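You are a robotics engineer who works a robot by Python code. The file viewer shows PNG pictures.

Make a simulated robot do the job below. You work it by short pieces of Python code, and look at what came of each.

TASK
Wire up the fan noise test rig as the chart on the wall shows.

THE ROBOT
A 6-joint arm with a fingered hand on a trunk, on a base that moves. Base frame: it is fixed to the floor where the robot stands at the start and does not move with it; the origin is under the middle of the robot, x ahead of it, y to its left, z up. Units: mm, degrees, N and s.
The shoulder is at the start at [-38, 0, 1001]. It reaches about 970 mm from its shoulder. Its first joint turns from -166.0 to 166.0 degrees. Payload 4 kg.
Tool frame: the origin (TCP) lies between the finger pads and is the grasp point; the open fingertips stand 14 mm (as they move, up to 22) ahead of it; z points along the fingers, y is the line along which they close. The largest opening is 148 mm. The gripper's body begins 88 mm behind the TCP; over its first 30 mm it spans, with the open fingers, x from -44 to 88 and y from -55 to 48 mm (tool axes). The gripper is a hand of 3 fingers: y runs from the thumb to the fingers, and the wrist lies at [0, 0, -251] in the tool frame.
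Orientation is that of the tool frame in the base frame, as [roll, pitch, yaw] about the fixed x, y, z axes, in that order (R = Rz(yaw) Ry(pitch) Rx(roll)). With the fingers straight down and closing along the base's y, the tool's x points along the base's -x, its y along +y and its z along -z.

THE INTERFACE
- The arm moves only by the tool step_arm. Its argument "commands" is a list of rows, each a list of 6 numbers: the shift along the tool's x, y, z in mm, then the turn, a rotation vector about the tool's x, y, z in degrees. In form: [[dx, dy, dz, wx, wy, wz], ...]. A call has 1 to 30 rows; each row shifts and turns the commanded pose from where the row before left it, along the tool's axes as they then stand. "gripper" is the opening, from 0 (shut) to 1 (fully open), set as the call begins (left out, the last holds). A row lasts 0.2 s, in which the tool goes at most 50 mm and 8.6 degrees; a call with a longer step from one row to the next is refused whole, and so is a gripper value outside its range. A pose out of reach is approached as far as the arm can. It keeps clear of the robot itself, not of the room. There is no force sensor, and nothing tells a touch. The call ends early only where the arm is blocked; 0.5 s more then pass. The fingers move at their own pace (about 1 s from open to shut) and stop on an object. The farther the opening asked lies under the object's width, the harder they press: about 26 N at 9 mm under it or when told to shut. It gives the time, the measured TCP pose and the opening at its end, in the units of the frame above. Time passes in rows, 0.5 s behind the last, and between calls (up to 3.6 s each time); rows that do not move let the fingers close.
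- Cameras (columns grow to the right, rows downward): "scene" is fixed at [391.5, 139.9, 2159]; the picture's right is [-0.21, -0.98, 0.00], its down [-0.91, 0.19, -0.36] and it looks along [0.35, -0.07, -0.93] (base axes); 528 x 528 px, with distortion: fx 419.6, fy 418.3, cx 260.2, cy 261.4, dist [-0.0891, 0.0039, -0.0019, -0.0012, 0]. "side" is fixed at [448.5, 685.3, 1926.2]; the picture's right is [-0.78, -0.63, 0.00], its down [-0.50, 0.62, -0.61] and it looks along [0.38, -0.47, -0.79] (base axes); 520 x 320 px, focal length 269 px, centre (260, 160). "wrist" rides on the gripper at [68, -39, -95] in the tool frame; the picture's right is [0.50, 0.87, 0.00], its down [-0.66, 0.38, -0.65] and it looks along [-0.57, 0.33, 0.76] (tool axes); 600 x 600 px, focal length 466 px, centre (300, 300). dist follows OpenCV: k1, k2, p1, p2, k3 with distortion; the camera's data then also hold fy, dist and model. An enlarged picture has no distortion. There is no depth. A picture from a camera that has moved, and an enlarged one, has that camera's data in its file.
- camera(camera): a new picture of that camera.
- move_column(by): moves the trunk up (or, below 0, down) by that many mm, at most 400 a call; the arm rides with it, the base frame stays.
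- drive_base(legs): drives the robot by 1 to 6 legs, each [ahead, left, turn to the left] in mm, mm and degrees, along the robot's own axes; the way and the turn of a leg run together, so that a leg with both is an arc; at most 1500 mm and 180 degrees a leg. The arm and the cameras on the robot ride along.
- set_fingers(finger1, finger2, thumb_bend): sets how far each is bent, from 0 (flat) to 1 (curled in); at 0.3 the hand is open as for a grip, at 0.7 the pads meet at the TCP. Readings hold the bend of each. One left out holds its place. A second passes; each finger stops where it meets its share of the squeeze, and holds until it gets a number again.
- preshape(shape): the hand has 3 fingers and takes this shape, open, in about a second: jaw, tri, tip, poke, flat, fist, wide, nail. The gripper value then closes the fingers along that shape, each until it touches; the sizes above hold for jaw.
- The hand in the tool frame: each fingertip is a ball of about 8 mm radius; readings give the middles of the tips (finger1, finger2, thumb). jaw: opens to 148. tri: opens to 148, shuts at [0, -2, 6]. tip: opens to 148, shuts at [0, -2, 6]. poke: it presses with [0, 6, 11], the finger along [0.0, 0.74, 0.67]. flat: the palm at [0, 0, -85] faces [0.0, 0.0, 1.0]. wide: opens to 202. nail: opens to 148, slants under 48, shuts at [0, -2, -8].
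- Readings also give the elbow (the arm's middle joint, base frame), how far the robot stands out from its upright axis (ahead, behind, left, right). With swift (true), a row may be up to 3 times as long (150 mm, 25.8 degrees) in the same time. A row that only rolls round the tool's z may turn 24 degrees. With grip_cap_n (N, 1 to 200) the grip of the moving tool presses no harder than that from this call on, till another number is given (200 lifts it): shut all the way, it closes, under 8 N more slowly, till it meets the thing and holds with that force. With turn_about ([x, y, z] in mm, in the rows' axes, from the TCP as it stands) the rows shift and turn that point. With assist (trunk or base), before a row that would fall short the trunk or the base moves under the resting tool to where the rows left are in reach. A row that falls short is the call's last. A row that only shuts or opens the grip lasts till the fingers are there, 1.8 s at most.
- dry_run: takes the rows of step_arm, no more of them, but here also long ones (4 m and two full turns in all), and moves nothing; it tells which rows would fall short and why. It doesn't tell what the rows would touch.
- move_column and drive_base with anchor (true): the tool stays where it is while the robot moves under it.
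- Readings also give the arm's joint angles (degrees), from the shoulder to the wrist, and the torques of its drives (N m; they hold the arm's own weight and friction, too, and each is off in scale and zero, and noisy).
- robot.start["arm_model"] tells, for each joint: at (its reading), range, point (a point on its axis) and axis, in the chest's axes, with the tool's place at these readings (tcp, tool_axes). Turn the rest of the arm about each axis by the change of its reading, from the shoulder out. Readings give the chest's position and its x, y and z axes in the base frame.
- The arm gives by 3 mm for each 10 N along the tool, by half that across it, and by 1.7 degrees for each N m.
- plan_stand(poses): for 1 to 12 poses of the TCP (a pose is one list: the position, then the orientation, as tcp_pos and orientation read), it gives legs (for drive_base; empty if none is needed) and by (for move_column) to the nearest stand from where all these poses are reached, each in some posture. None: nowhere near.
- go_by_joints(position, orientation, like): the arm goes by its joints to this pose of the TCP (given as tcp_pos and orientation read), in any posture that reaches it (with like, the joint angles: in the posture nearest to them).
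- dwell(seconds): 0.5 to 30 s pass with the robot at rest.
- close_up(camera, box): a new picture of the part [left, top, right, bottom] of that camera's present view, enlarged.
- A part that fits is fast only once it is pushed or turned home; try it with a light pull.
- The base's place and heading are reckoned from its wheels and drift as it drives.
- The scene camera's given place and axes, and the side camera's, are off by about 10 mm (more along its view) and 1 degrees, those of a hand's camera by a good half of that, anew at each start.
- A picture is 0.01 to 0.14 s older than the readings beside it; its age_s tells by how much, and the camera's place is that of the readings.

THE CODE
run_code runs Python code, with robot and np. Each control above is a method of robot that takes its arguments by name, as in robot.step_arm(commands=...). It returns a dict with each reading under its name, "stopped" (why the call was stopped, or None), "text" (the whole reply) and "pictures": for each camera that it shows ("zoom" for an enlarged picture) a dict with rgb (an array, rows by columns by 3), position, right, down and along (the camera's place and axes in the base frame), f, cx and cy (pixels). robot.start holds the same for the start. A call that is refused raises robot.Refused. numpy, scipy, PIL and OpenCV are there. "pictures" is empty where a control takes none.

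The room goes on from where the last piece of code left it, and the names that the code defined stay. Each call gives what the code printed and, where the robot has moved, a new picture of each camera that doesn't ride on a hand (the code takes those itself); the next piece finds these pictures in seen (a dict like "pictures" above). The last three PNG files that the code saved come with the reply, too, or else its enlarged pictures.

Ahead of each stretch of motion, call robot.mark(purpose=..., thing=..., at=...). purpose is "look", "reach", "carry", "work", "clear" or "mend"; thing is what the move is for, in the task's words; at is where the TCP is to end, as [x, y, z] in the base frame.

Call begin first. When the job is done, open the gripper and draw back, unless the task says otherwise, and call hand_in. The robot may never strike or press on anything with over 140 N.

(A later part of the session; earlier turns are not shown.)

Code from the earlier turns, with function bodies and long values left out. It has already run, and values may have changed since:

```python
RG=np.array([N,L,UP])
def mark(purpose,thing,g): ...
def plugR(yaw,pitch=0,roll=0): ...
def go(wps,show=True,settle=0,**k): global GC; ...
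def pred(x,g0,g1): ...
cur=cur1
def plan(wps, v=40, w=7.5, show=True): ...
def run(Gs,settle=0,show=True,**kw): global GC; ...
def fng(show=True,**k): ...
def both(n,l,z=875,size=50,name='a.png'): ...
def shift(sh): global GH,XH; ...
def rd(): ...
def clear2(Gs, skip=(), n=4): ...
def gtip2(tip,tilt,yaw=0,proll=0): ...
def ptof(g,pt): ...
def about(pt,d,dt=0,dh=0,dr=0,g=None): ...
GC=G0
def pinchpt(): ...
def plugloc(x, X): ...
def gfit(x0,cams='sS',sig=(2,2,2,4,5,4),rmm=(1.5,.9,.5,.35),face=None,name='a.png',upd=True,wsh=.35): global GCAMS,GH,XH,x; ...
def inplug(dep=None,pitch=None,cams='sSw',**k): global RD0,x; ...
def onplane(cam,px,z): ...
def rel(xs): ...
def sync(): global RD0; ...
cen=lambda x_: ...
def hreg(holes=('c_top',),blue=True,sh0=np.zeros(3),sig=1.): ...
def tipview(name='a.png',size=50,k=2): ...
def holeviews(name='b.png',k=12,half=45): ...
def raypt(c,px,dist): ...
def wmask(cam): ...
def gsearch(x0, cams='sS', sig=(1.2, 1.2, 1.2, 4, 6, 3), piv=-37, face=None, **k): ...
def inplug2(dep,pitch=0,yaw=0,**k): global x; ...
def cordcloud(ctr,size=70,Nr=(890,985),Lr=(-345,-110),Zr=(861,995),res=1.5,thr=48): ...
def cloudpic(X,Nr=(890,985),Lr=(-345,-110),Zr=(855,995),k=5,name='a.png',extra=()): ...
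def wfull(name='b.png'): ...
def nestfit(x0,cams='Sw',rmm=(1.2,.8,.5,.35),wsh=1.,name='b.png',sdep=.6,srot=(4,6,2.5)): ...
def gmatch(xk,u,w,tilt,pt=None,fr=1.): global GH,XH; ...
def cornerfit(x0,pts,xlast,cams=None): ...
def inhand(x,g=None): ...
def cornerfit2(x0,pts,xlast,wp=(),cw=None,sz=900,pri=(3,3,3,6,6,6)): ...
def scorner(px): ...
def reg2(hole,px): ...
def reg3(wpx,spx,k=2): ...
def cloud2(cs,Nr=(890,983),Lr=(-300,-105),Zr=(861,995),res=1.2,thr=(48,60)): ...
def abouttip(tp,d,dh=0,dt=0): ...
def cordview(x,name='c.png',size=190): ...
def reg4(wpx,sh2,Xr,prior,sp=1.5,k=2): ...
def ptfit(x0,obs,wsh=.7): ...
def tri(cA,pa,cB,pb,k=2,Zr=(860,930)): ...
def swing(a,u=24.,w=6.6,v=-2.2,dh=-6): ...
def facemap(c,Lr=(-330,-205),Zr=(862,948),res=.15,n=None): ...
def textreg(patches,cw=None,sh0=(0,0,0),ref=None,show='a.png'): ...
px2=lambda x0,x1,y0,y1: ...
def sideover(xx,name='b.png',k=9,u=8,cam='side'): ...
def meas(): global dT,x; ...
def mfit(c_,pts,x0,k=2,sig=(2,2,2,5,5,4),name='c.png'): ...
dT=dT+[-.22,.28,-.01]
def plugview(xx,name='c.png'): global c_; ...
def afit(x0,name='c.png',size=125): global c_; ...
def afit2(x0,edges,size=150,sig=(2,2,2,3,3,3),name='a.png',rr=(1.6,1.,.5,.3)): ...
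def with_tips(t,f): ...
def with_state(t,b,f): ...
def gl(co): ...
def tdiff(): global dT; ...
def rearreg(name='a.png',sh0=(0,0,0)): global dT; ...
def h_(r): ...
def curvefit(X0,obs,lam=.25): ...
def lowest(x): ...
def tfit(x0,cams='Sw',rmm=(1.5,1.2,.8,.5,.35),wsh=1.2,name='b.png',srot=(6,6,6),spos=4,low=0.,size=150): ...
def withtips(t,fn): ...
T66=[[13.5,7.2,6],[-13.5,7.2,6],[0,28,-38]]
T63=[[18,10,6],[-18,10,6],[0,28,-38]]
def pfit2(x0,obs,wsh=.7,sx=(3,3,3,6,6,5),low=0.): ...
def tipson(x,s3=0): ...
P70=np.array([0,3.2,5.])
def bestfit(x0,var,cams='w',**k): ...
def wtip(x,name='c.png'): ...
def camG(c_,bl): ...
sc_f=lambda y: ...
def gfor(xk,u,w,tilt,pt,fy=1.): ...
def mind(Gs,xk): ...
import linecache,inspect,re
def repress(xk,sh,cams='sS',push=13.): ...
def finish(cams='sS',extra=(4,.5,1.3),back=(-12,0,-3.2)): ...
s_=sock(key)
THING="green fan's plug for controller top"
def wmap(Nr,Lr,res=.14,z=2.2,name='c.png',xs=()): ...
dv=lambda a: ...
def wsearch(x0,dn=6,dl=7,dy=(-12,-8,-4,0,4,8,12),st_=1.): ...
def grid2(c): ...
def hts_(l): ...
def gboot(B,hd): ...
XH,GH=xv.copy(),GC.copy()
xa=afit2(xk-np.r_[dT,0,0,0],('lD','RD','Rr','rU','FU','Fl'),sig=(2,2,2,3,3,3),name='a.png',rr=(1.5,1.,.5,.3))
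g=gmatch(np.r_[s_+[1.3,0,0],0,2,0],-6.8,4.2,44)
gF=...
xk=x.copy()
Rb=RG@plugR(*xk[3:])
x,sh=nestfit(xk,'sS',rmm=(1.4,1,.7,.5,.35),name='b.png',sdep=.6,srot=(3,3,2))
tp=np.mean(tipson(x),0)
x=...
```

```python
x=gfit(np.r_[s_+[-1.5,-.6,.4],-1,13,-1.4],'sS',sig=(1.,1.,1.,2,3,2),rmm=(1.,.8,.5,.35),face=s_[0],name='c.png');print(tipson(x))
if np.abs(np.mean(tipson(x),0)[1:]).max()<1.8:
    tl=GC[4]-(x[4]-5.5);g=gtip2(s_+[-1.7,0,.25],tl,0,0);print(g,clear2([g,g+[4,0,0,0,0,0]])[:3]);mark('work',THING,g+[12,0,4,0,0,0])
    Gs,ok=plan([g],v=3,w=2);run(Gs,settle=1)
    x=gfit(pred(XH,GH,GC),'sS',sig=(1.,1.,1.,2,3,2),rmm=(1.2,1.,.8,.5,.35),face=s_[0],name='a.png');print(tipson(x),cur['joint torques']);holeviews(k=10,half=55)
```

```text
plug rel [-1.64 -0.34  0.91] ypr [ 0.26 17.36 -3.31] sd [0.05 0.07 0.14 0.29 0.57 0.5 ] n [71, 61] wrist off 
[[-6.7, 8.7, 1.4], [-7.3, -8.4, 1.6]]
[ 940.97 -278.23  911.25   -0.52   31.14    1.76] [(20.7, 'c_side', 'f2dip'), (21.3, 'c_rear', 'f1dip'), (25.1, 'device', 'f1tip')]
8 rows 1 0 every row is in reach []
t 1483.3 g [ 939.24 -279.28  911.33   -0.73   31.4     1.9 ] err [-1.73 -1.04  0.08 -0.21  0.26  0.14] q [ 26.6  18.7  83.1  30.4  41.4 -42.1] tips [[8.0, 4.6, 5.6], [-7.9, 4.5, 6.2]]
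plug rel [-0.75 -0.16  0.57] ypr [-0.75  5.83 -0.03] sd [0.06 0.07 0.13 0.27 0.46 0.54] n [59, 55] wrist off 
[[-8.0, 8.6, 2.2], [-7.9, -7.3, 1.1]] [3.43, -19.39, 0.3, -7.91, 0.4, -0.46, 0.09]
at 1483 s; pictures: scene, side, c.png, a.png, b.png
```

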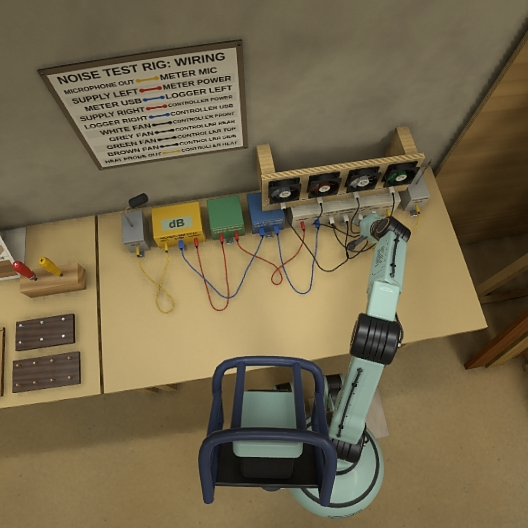

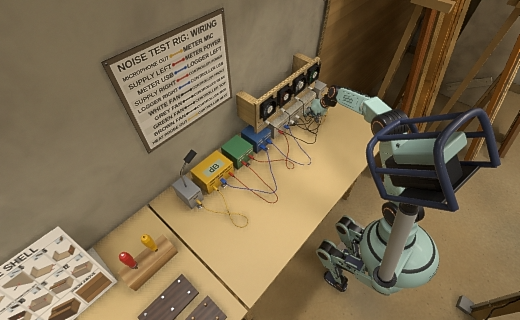

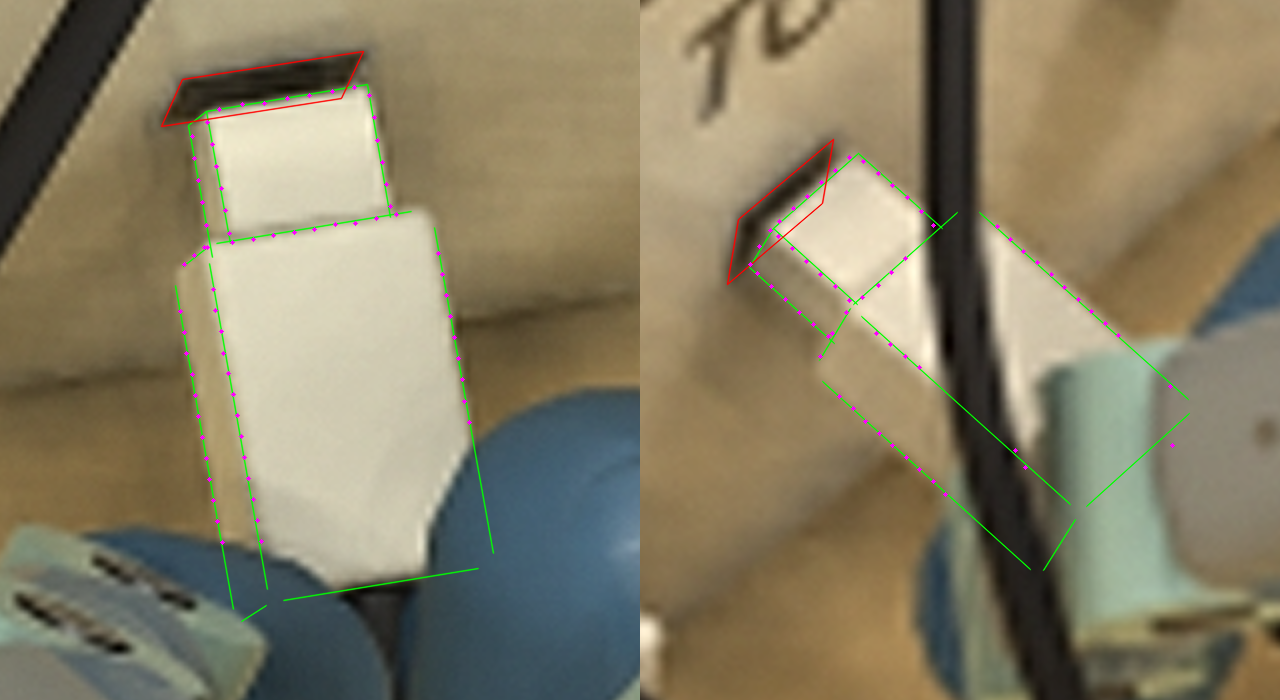

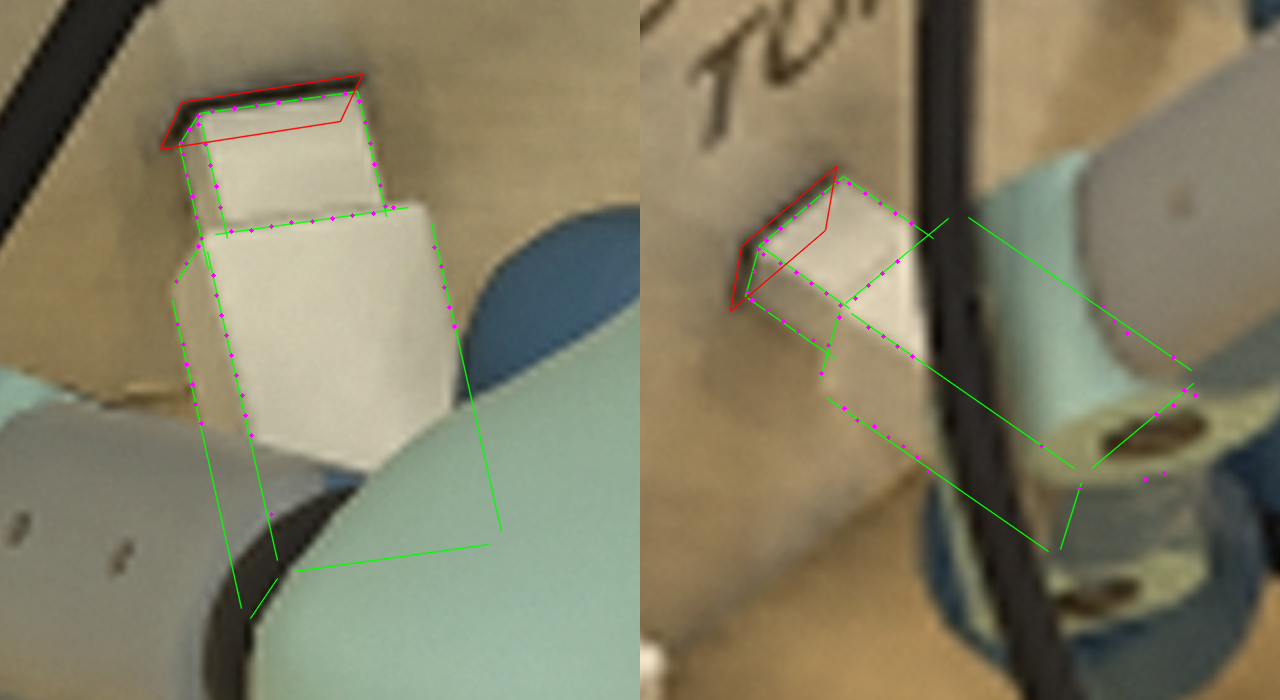

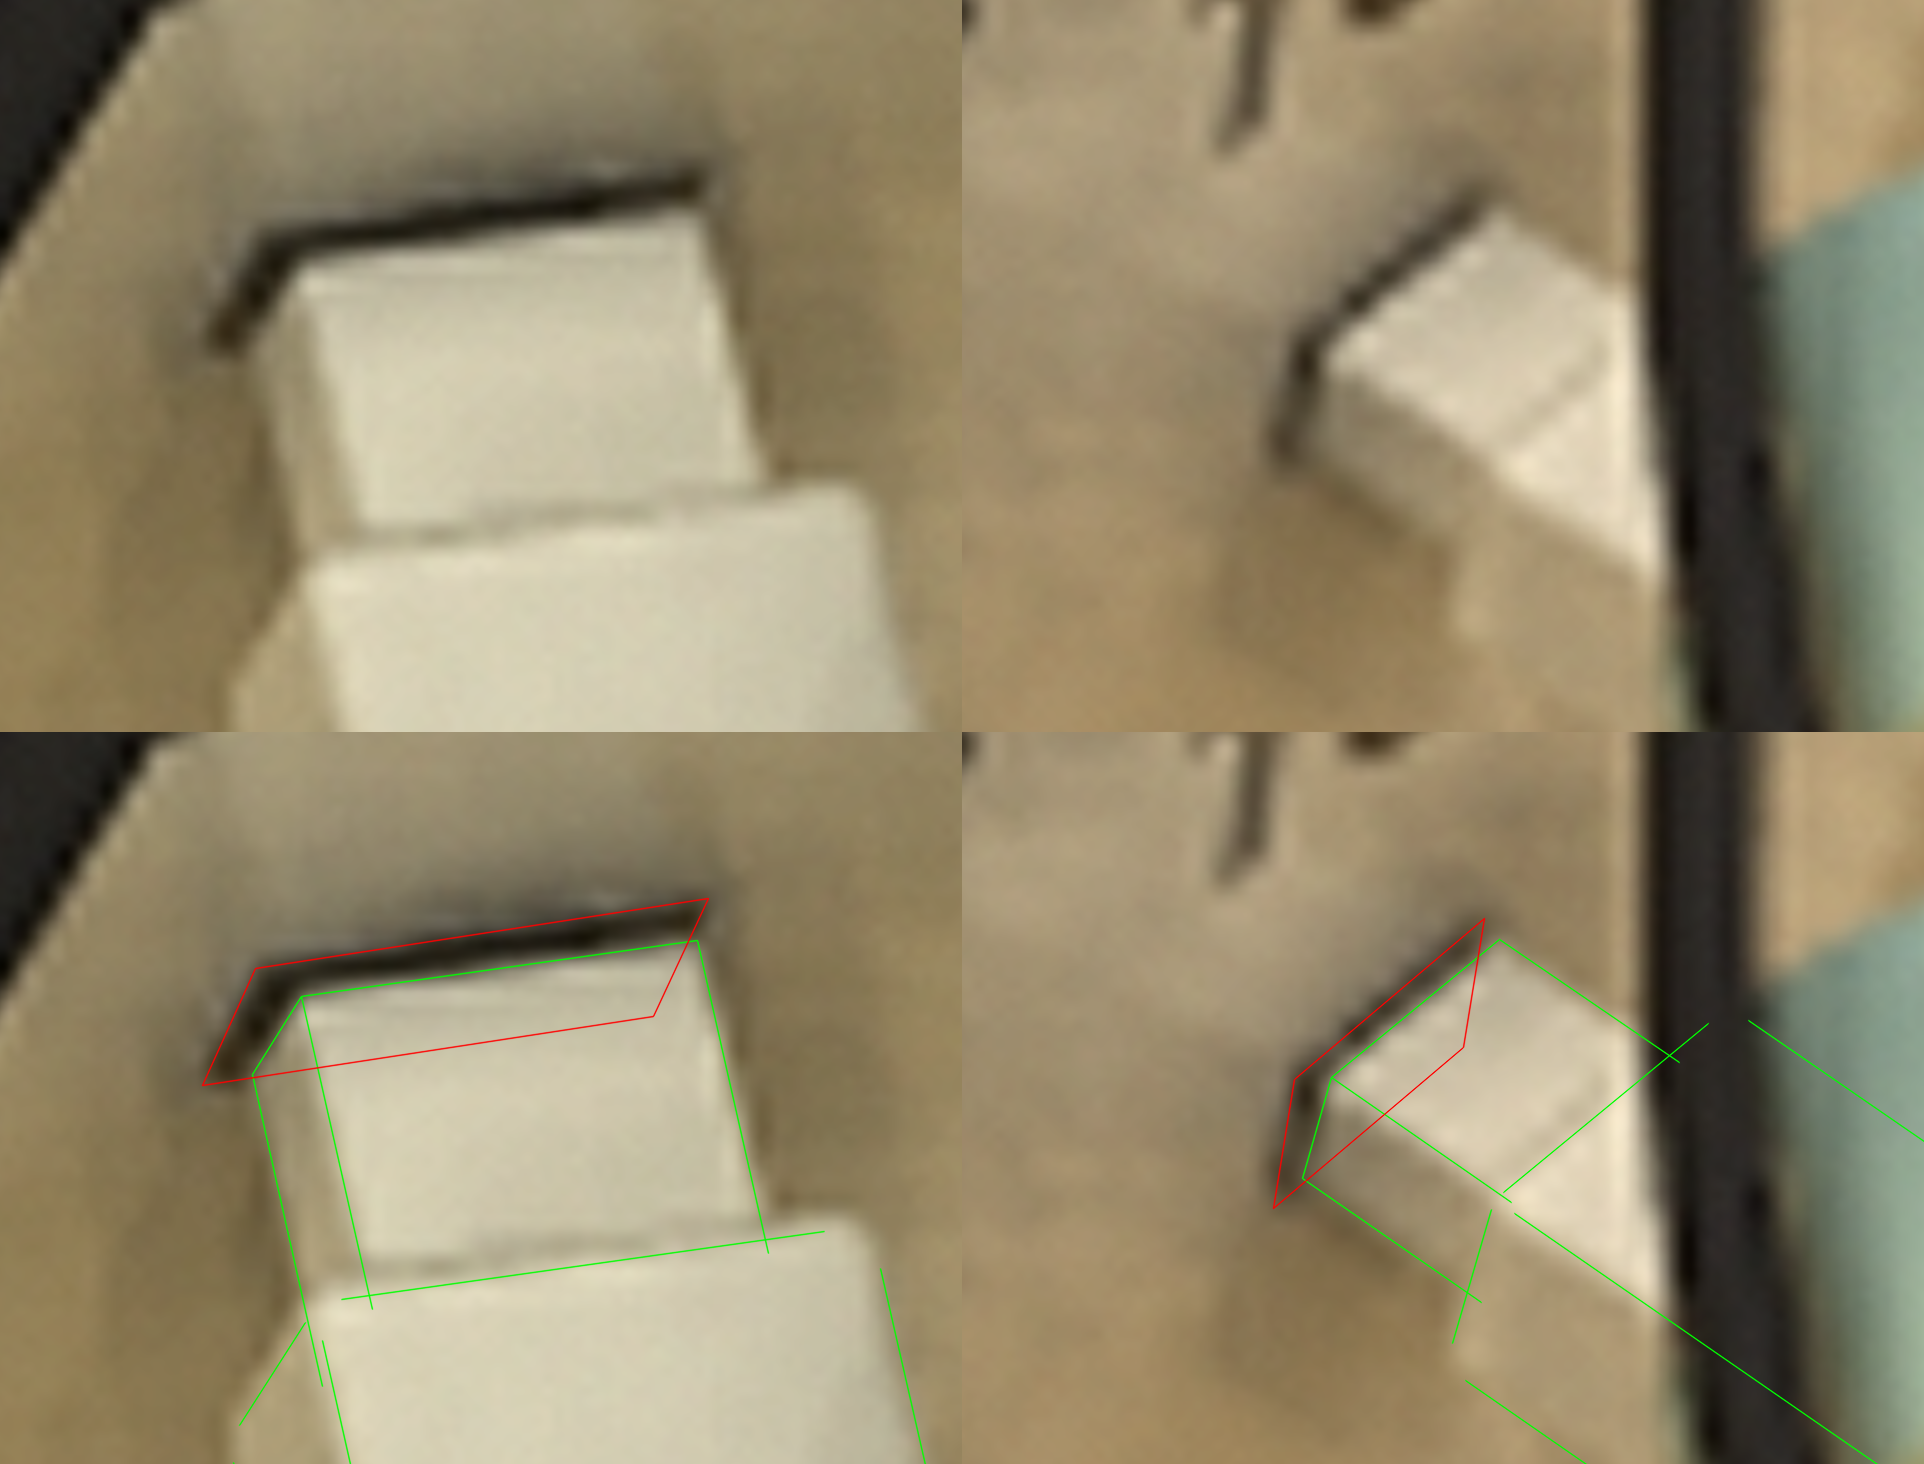

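```python
G0=GC.copy()
run(np.array([G0+np.r_[d_,0,0,0] for d_ in ([.1,.15,-.4],[1.2,.15,-.35],[2.4,.15,-.25],[3.7,.15,-.05])]),settle=0)
x=gfit(np.r_[s_+[1.1,0,.2],-.5,6,0],'sS',sig=(1.,.5,.5,1.5,3,1.5),rmm=(1.2,.9,.7,.5,.35),face=s_[0],name='c.png');print(tipson(x),cur['joint torques'],cur['fingertips'][:2])
if x[0]-s_[0]>.55 and np.abs(x[1:3]-s_[1:]).max()<.7:
    pp=pinchpt();dz=37*np.sin(np.radians(x[4]));print('dz',dz)
    run(np.array([about(pp,np.array([1.7*f,0,dz*.92*f]),dt=10*f) for f in (.14,.28,.42,.57,.71,.85,1)]))
    x=gfit(np.r_[s_+[1.6,0,.2],-.5,1,0],'sS',sig=(1.,.4,.4,1.5,4,1.5),rmm=(1.5,1.2,.9,.7,.5,.35),face=s_[0],name='a.png');print(tipson(x),cur['joint torques'],cur['fingertips'][:2]);cordview(x,'c.png')
holeviews(k=10,half=55)
```

```text
t 1484.3 g [ 940.41 -280.53  910.43   -0.73   31.4     2.  ] err [-4.26 -2.45 -0.77 -0.21  0.26  0.24] q [ 26.6  19.2  82.3  30.1  41.8 -41.7] tips [[8.0, 4.6, 5.6], [-7.9, 4.5, 6.2]]
plug rel [ 1.53 -0.44  0.8 ] ypr [ 1.15 11.55 -0.51] sd [0.07 0.1  0.19 0.46 0.75 0.61] n [44, 41] wrist off 
[[-6.0, 10.2, 5.4], [-6.4, -5.7, 4.3]] [2.43, -19.49, 0.87, -9.03, 0.6, -1.02, 0.08] [[8.0, 4.6, 5.6], [-7.9, 4.5, 6.2]]
at 1484 s; pictures: scene, side, c.png, b.png
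```

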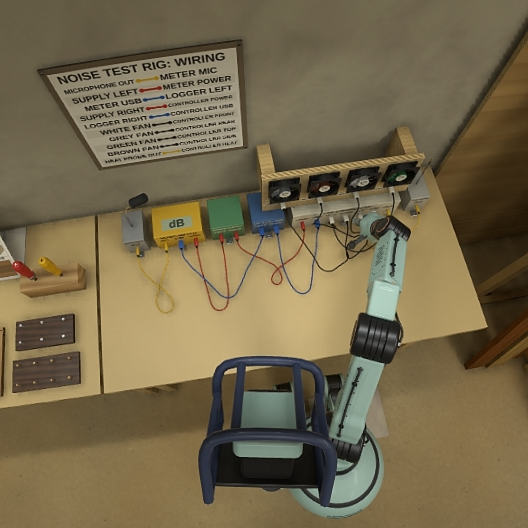

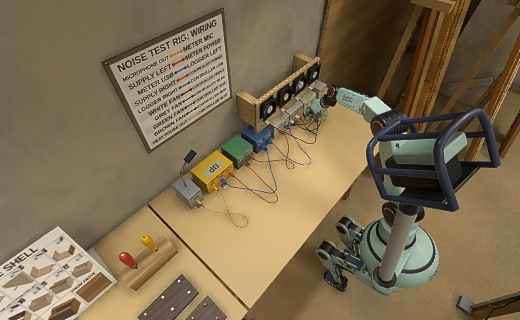

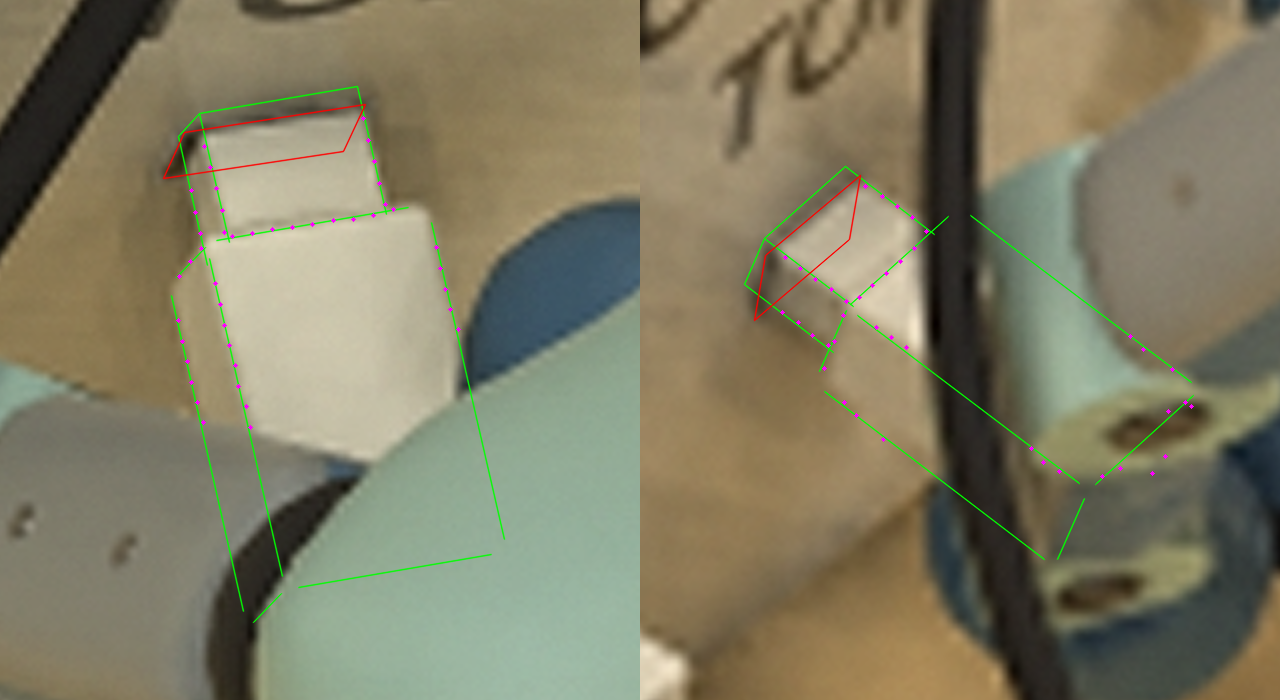

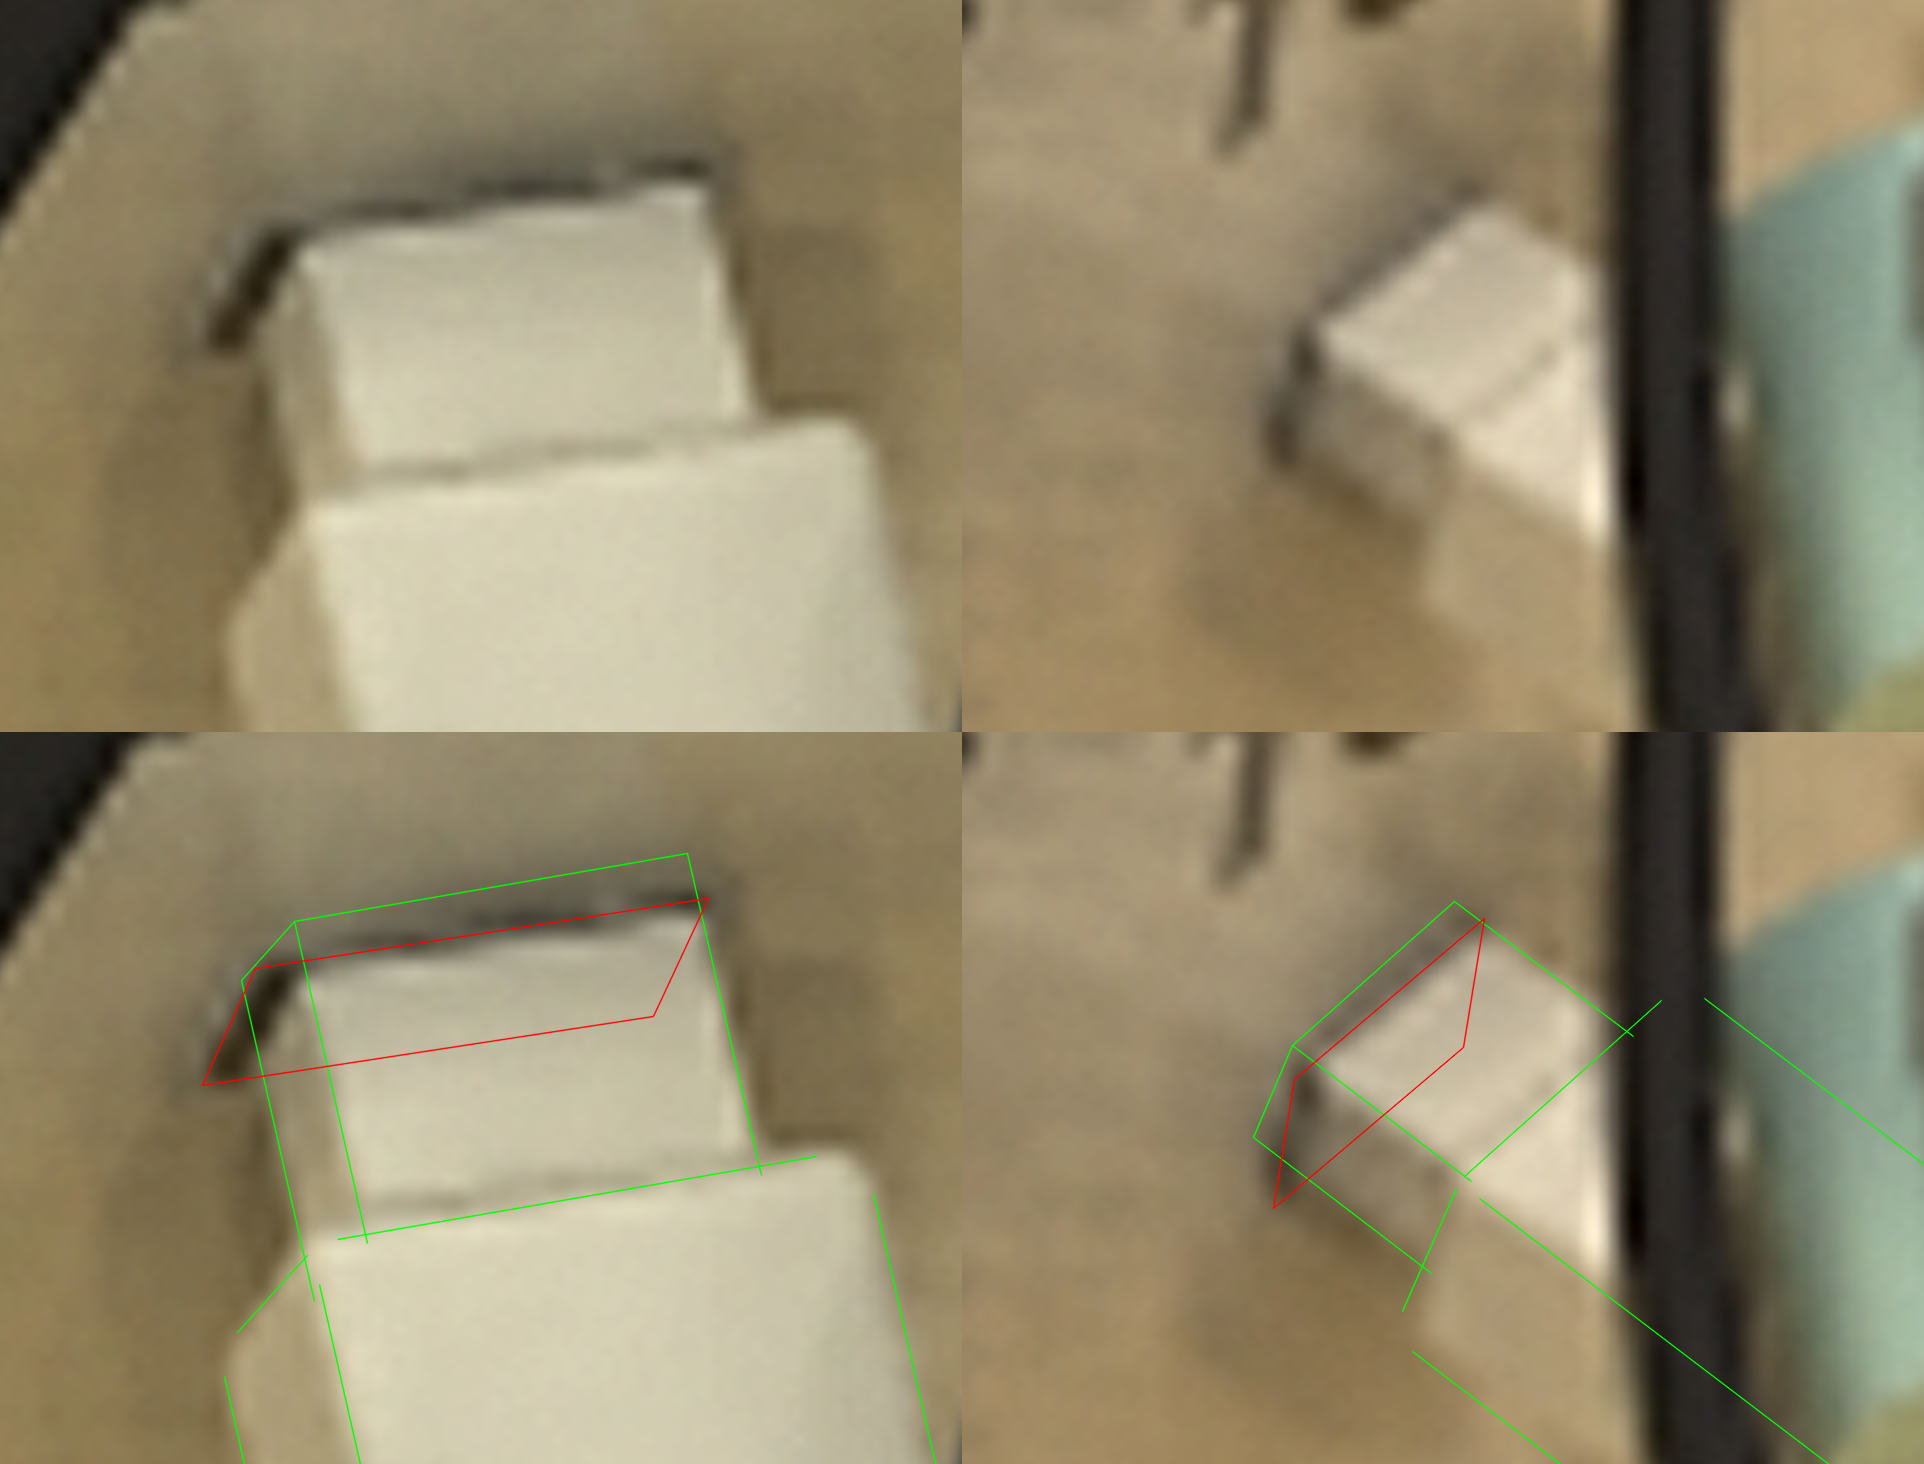

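```python
pp=pinchpt()
run(np.array([about(pp,np.array([1.0*f,.7*f,3.0*f]),dt=6.5*f) for f in (.2,.4,.6,.8,1)]))
x=gfit(np.r_[s_+[1.4,-.2,.3],0,4.5,0],'sS',sig=(1.,.3,.3,1.5,4,1.5),rmm=(1.5,1.2,.9,.7,.5,.35),face=s_[0],name='c.png');print(tipson(x),cur['joint torques'],cur['fingertips'][:2])
if x[0]-s_[0]>.7 and np.abs(x[1:3]-s_[1:]).max()<.9:
    pp=pinchpt();dz=np.clip(37*np.sin(np.radians(x[4]))*.85,0,3.6);dl=np.clip(.5*x[3],-1,1);print('dz',dz,dl)
    run(np.array([about(pp,np.array([1.0*f,dl*f,dz*f]),dt=5.5*f) for f in (.2,.4,.6,.8,1)]))
    x=gfit(np.r_[s_+[1.7,0,.2],0,1,0],'sS',sig=(1.,.3,.3,1.5,4,1.5),rmm=(1.5,1.2,.9,.7,.5,.35),face=s_[0],name='a.png');print(GC,tipson(x),cur['joint torques'],cur['fingertips'][:2]);cordview(x,'c.png')
holeviews(k=10,half=55)
```

```text
t 1485.6 g [ 940.95 -279.58  915.     -0.73   37.3     1.7 ] err [-3.23 -2.23  1.41 -0.21 -0.34 -0.06] q [ 27.3  16.9  88.5  40.6  34.8 -52. ] tips [[7.1, 4.5, 5.1], [-9.1, 4.2, 5.5]]
plug rel [ 1.45 -0.17  0.51] ypr [-0.55  0.6  -0.59] sd [0.07 0.09 0.16 0.32 0.55 0.51] n [58, 45] wrist off 
[[-5.9, 8.7, 2.1], [-5.9, -7.5, 0.9]] [2.69, -20.03, 0.47, -9.11, 0.88, -1.0, 0.08] [[7.1, 4.5, 5.1], [-9.1, 4.2, 5.5]]
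dz 0.3268749077796307 -0.27286753989032664
t 1487.0 g [ 940.75 -279.8   912.06   -0.43   42.6     1.6 ] err [-3.26 -2.21 -1.26  0.09 -0.54 -0.16] q [ 28.   15.8  93.4  54.2  29.9 -65.7] tips [[7.8, 3.0, 5.3], [-8.6, 3.3, 5.1]]
plug rel [1.69 0.01 0.47] ypr [-0.23  2.4  -0.71] sd [0.07 0.09 0.16 0.32 0.62 0.51] n [58, 41] wrist off 
[ 944.01 -277.59  913.32   -0.52   43.14    1.76] [[-6.1, 9.2, 2.4], [-6.1, -7.2, 2.1]] [2.23, -20.31, 0.5, -10.01, 0.95, -0.97, 0.16] [[7.8, 3.0, 5.3], [-8.6, 3.3, 5.1]]
at 1487 s; pictures: scene, side, a.png, c.png, b.png
```

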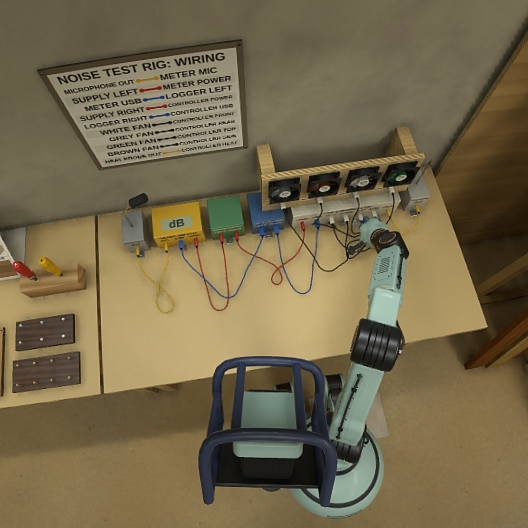

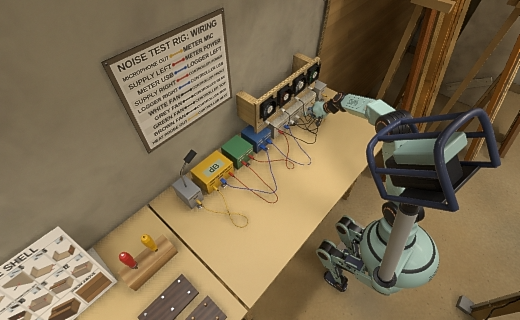

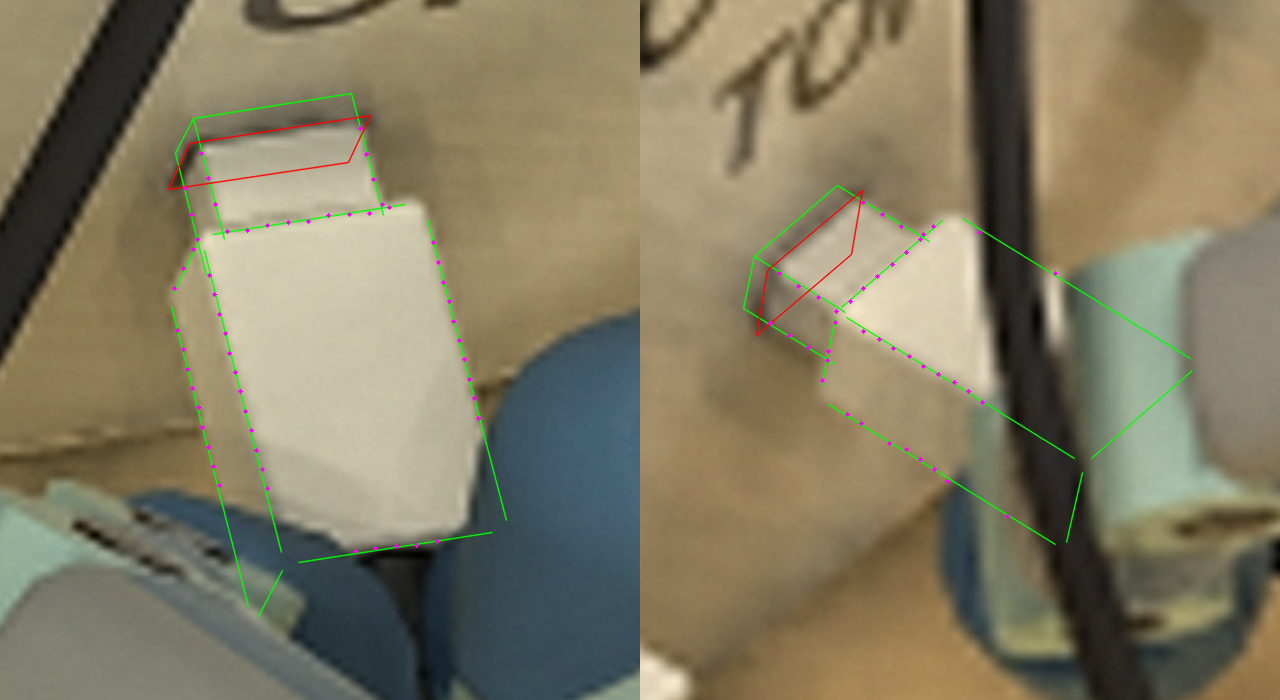

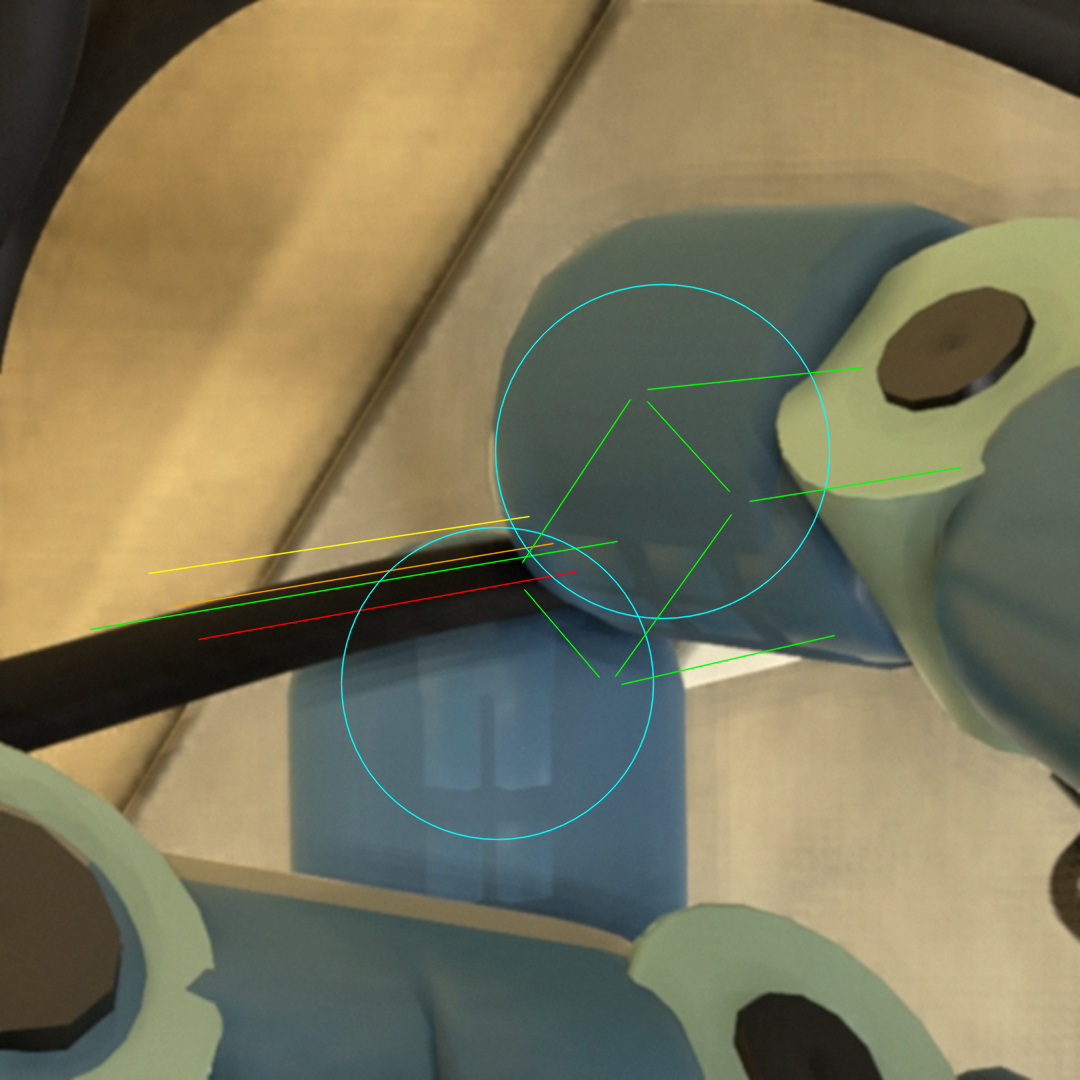

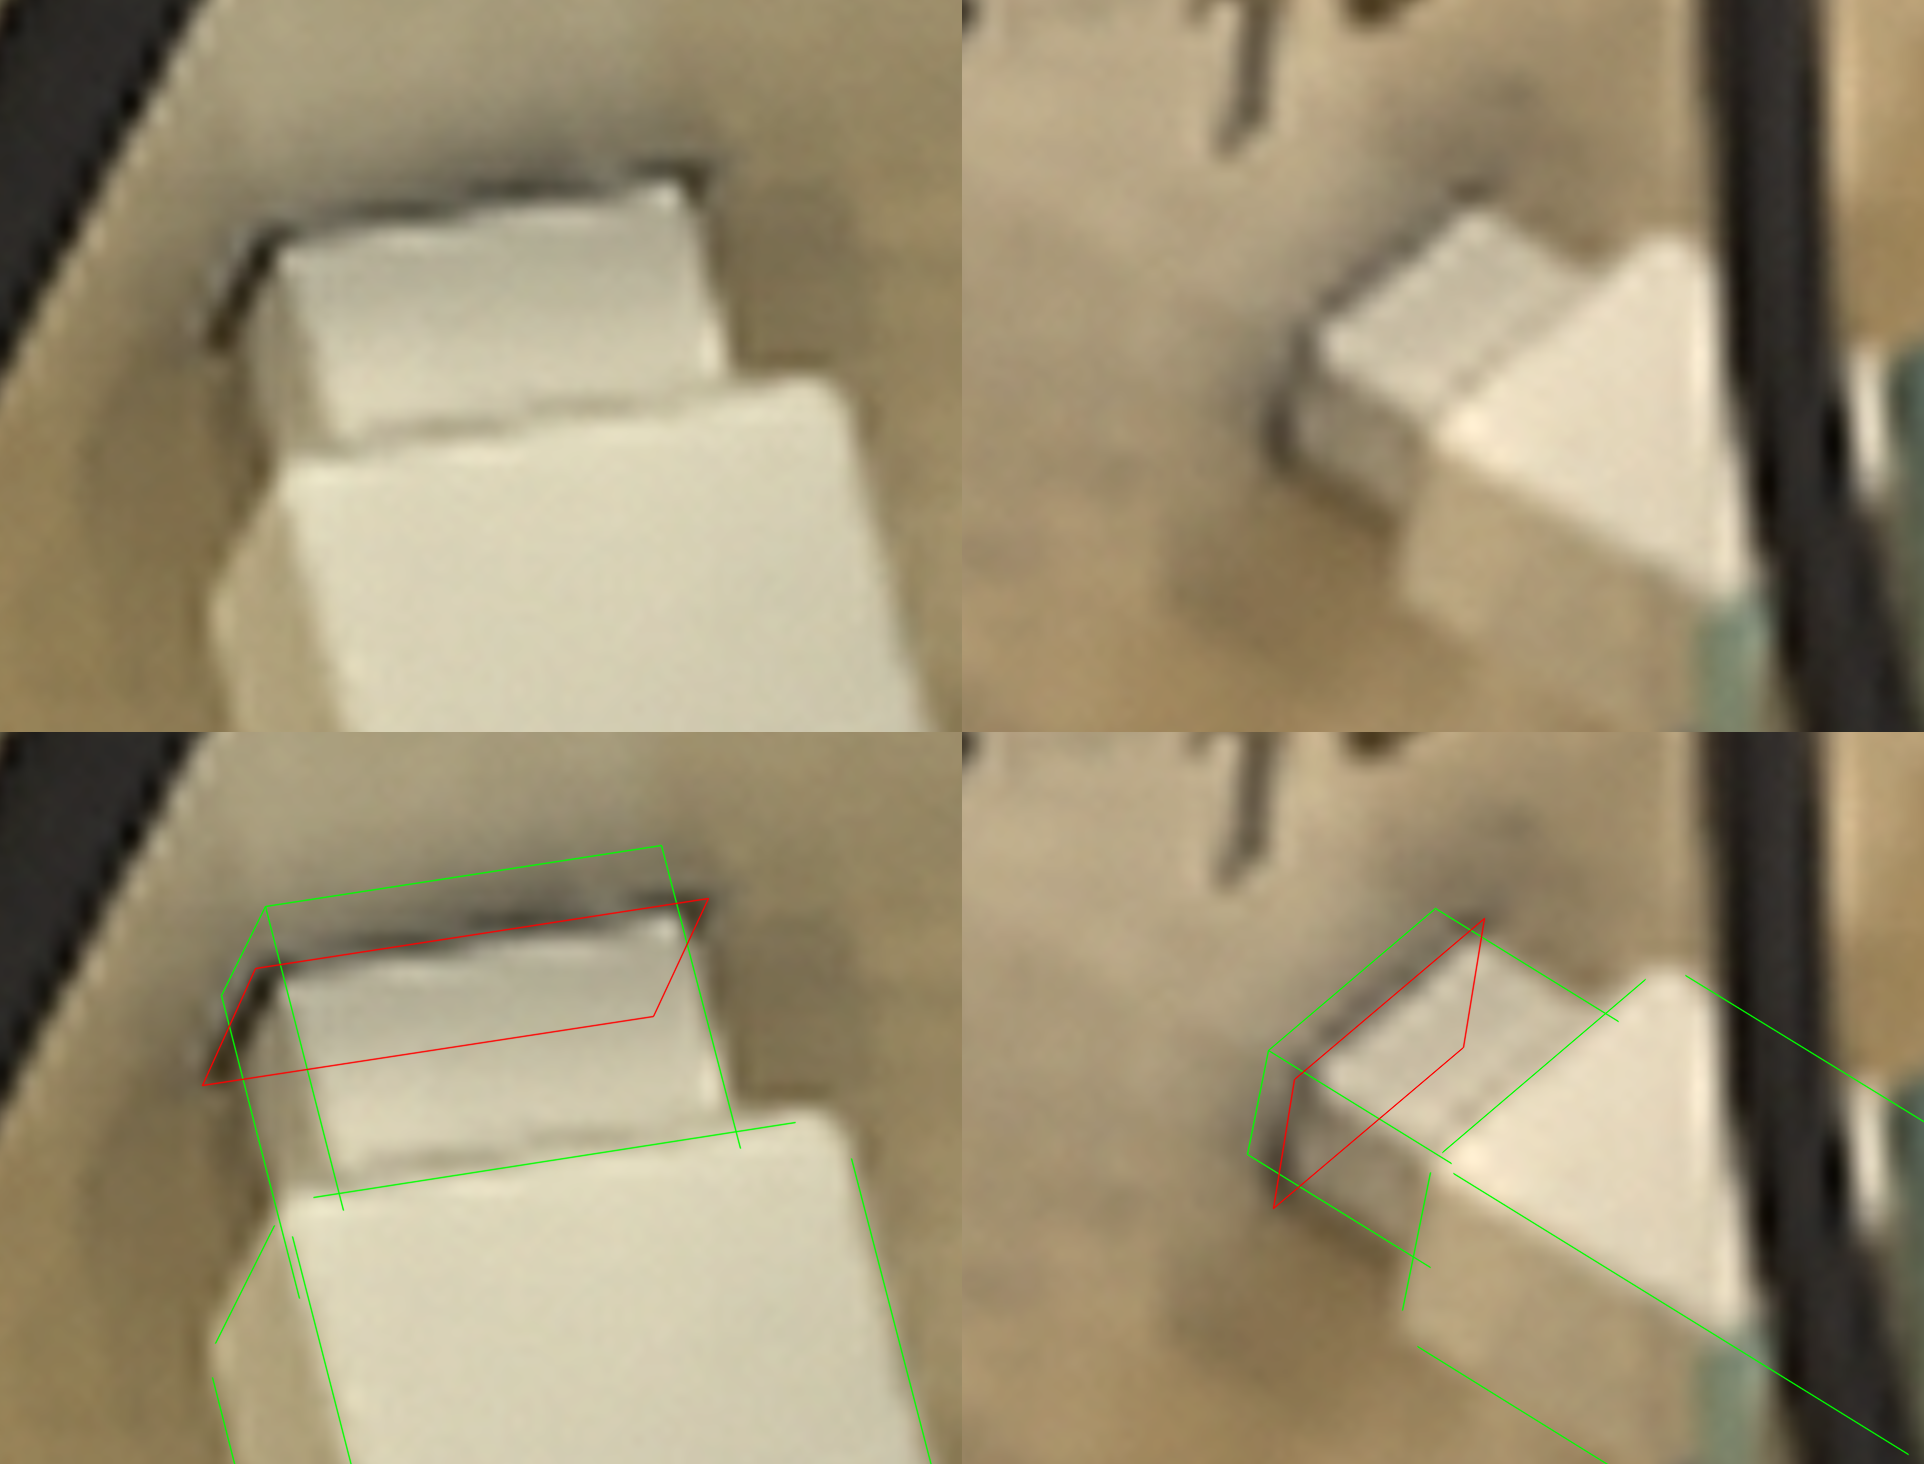

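```python
for i,(dn,de) in enumerate(((5,1.3),(5,4),(4,1.5))):
    G0=GC.copy();dz=np.clip(.7+.4*x[4],-.5,2.);dl=np.clip(.4*x[3],-.8,.8)
    run(np.array([G0+np.r_[dn*f,dl*f,dz*min(1,f*1.5),0,0,0] for f in (.2,.4,.6,.8,1)]))
    x=gfit(np.r_[min(x[0]+de,s_[0]+8.2),s_[1:]+[0,.3],0,1,0],'sS',sig=(2,.3,.3,1.5,3,1.5),rmm=(2.5,2,1.5,1.2,.9,.7,.5,.35),face=s_[0],name='a.png');print(tipson(x),cur['joint torques'],cur['fingertips'][:2])
    if not(x[0]-s_[0]>1.4 and abs(x[4])<5.5 and abs(x[3])<4): break
holeviews(k=10,half=55);print(clear2([GC])[:3]);cordview(x,'c.png')
```

```text
t 1488.2 g [ 943.65 -279.75  914.86   -0.43   42.6     1.6 ] err [-5.36 -2.06 -0.12  0.09 -0.54 -0.16] q [ 27.9  16.1  92.5  53.3  30.1 -64.5] tips [[8.7, 1.2, 3.9], [-9.1, 2.1, 5.3]]
plug rel [3.25 0.11 0.63] ypr [-0.17  0.1  -1.08] sd [0.08 0.1  0.18 0.36 0.71 0.52] n [55, 34] wrist off 
[[-4.9, 9.9, 2.4], [-3.4, -7.8, 1.1]] [1.97, -19.7, 0.76, -11.45, 1.32, -1.23, 0.13] [[8.7, 1.2, 3.9], [-9.1, 2.1, 5.3]]
t 1489.4 g [ 948.48 -280.39  913.76   -0.43   42.7     1.6 ] err [-5.54 -2.64 -1.96  0.09 -0.44 -0.16] q [ 27.6  16.6  91.5  52.4  30.2 -63.5] tips [[7.6, -0.4, 3.9], [-9.3, 0.2, 3.9]]
plug rel [7.52 0.22 0.7 ] ypr [ 0.75  0.52 -0.83] sd [0.08 0.14 0.23 0.47 0.78 0.56] n [45, 28] wrist off 
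[[-5.2, 9.3, 2.1], [-5.2, -7.6, 1.8]] [1.6, -19.39, 0.25, -10.83, 1.21, -1.21, 0.13] [[7.6, -0.4, 3.9], [-9.3, 0.2, 3.9]]
t 1490.7 g [ 953.36 -280.03  917.16   -0.43   42.7     1.6 ] err [-4.65 -2.58  0.53  0.09 -0.44 -0.16] q [ 27.4  17.   90.5  51.5  30.4 -62.4] tips [[8.1, -2.6, 2.9], [-9.5, -2.7, 3.4]]
plug rel [8.09 0.17 0.71] ypr [ 0.83  0.57 -1.46] sd [0.08 0.13 0.24 0.44 0.68 0.58] n [44, 32] wrist off 
[[-4.0, 10.2, 2.4], [-4.2, -7.4, 1.0]] [0.7, -19.97, 0.48, -11.79, 1.68, -1.6, 0.07] [[8.1, -2.6, 2.9], [-9.5, -2.7, 3.4]]
[(16.8, 'device', 'f2tip'), (16.9, 'device', 'f1tip'), (17.1, 'c_rear', 'f1dip')]
at 1491 s; pictures: scene, side, a.png, b.png, c.png
```

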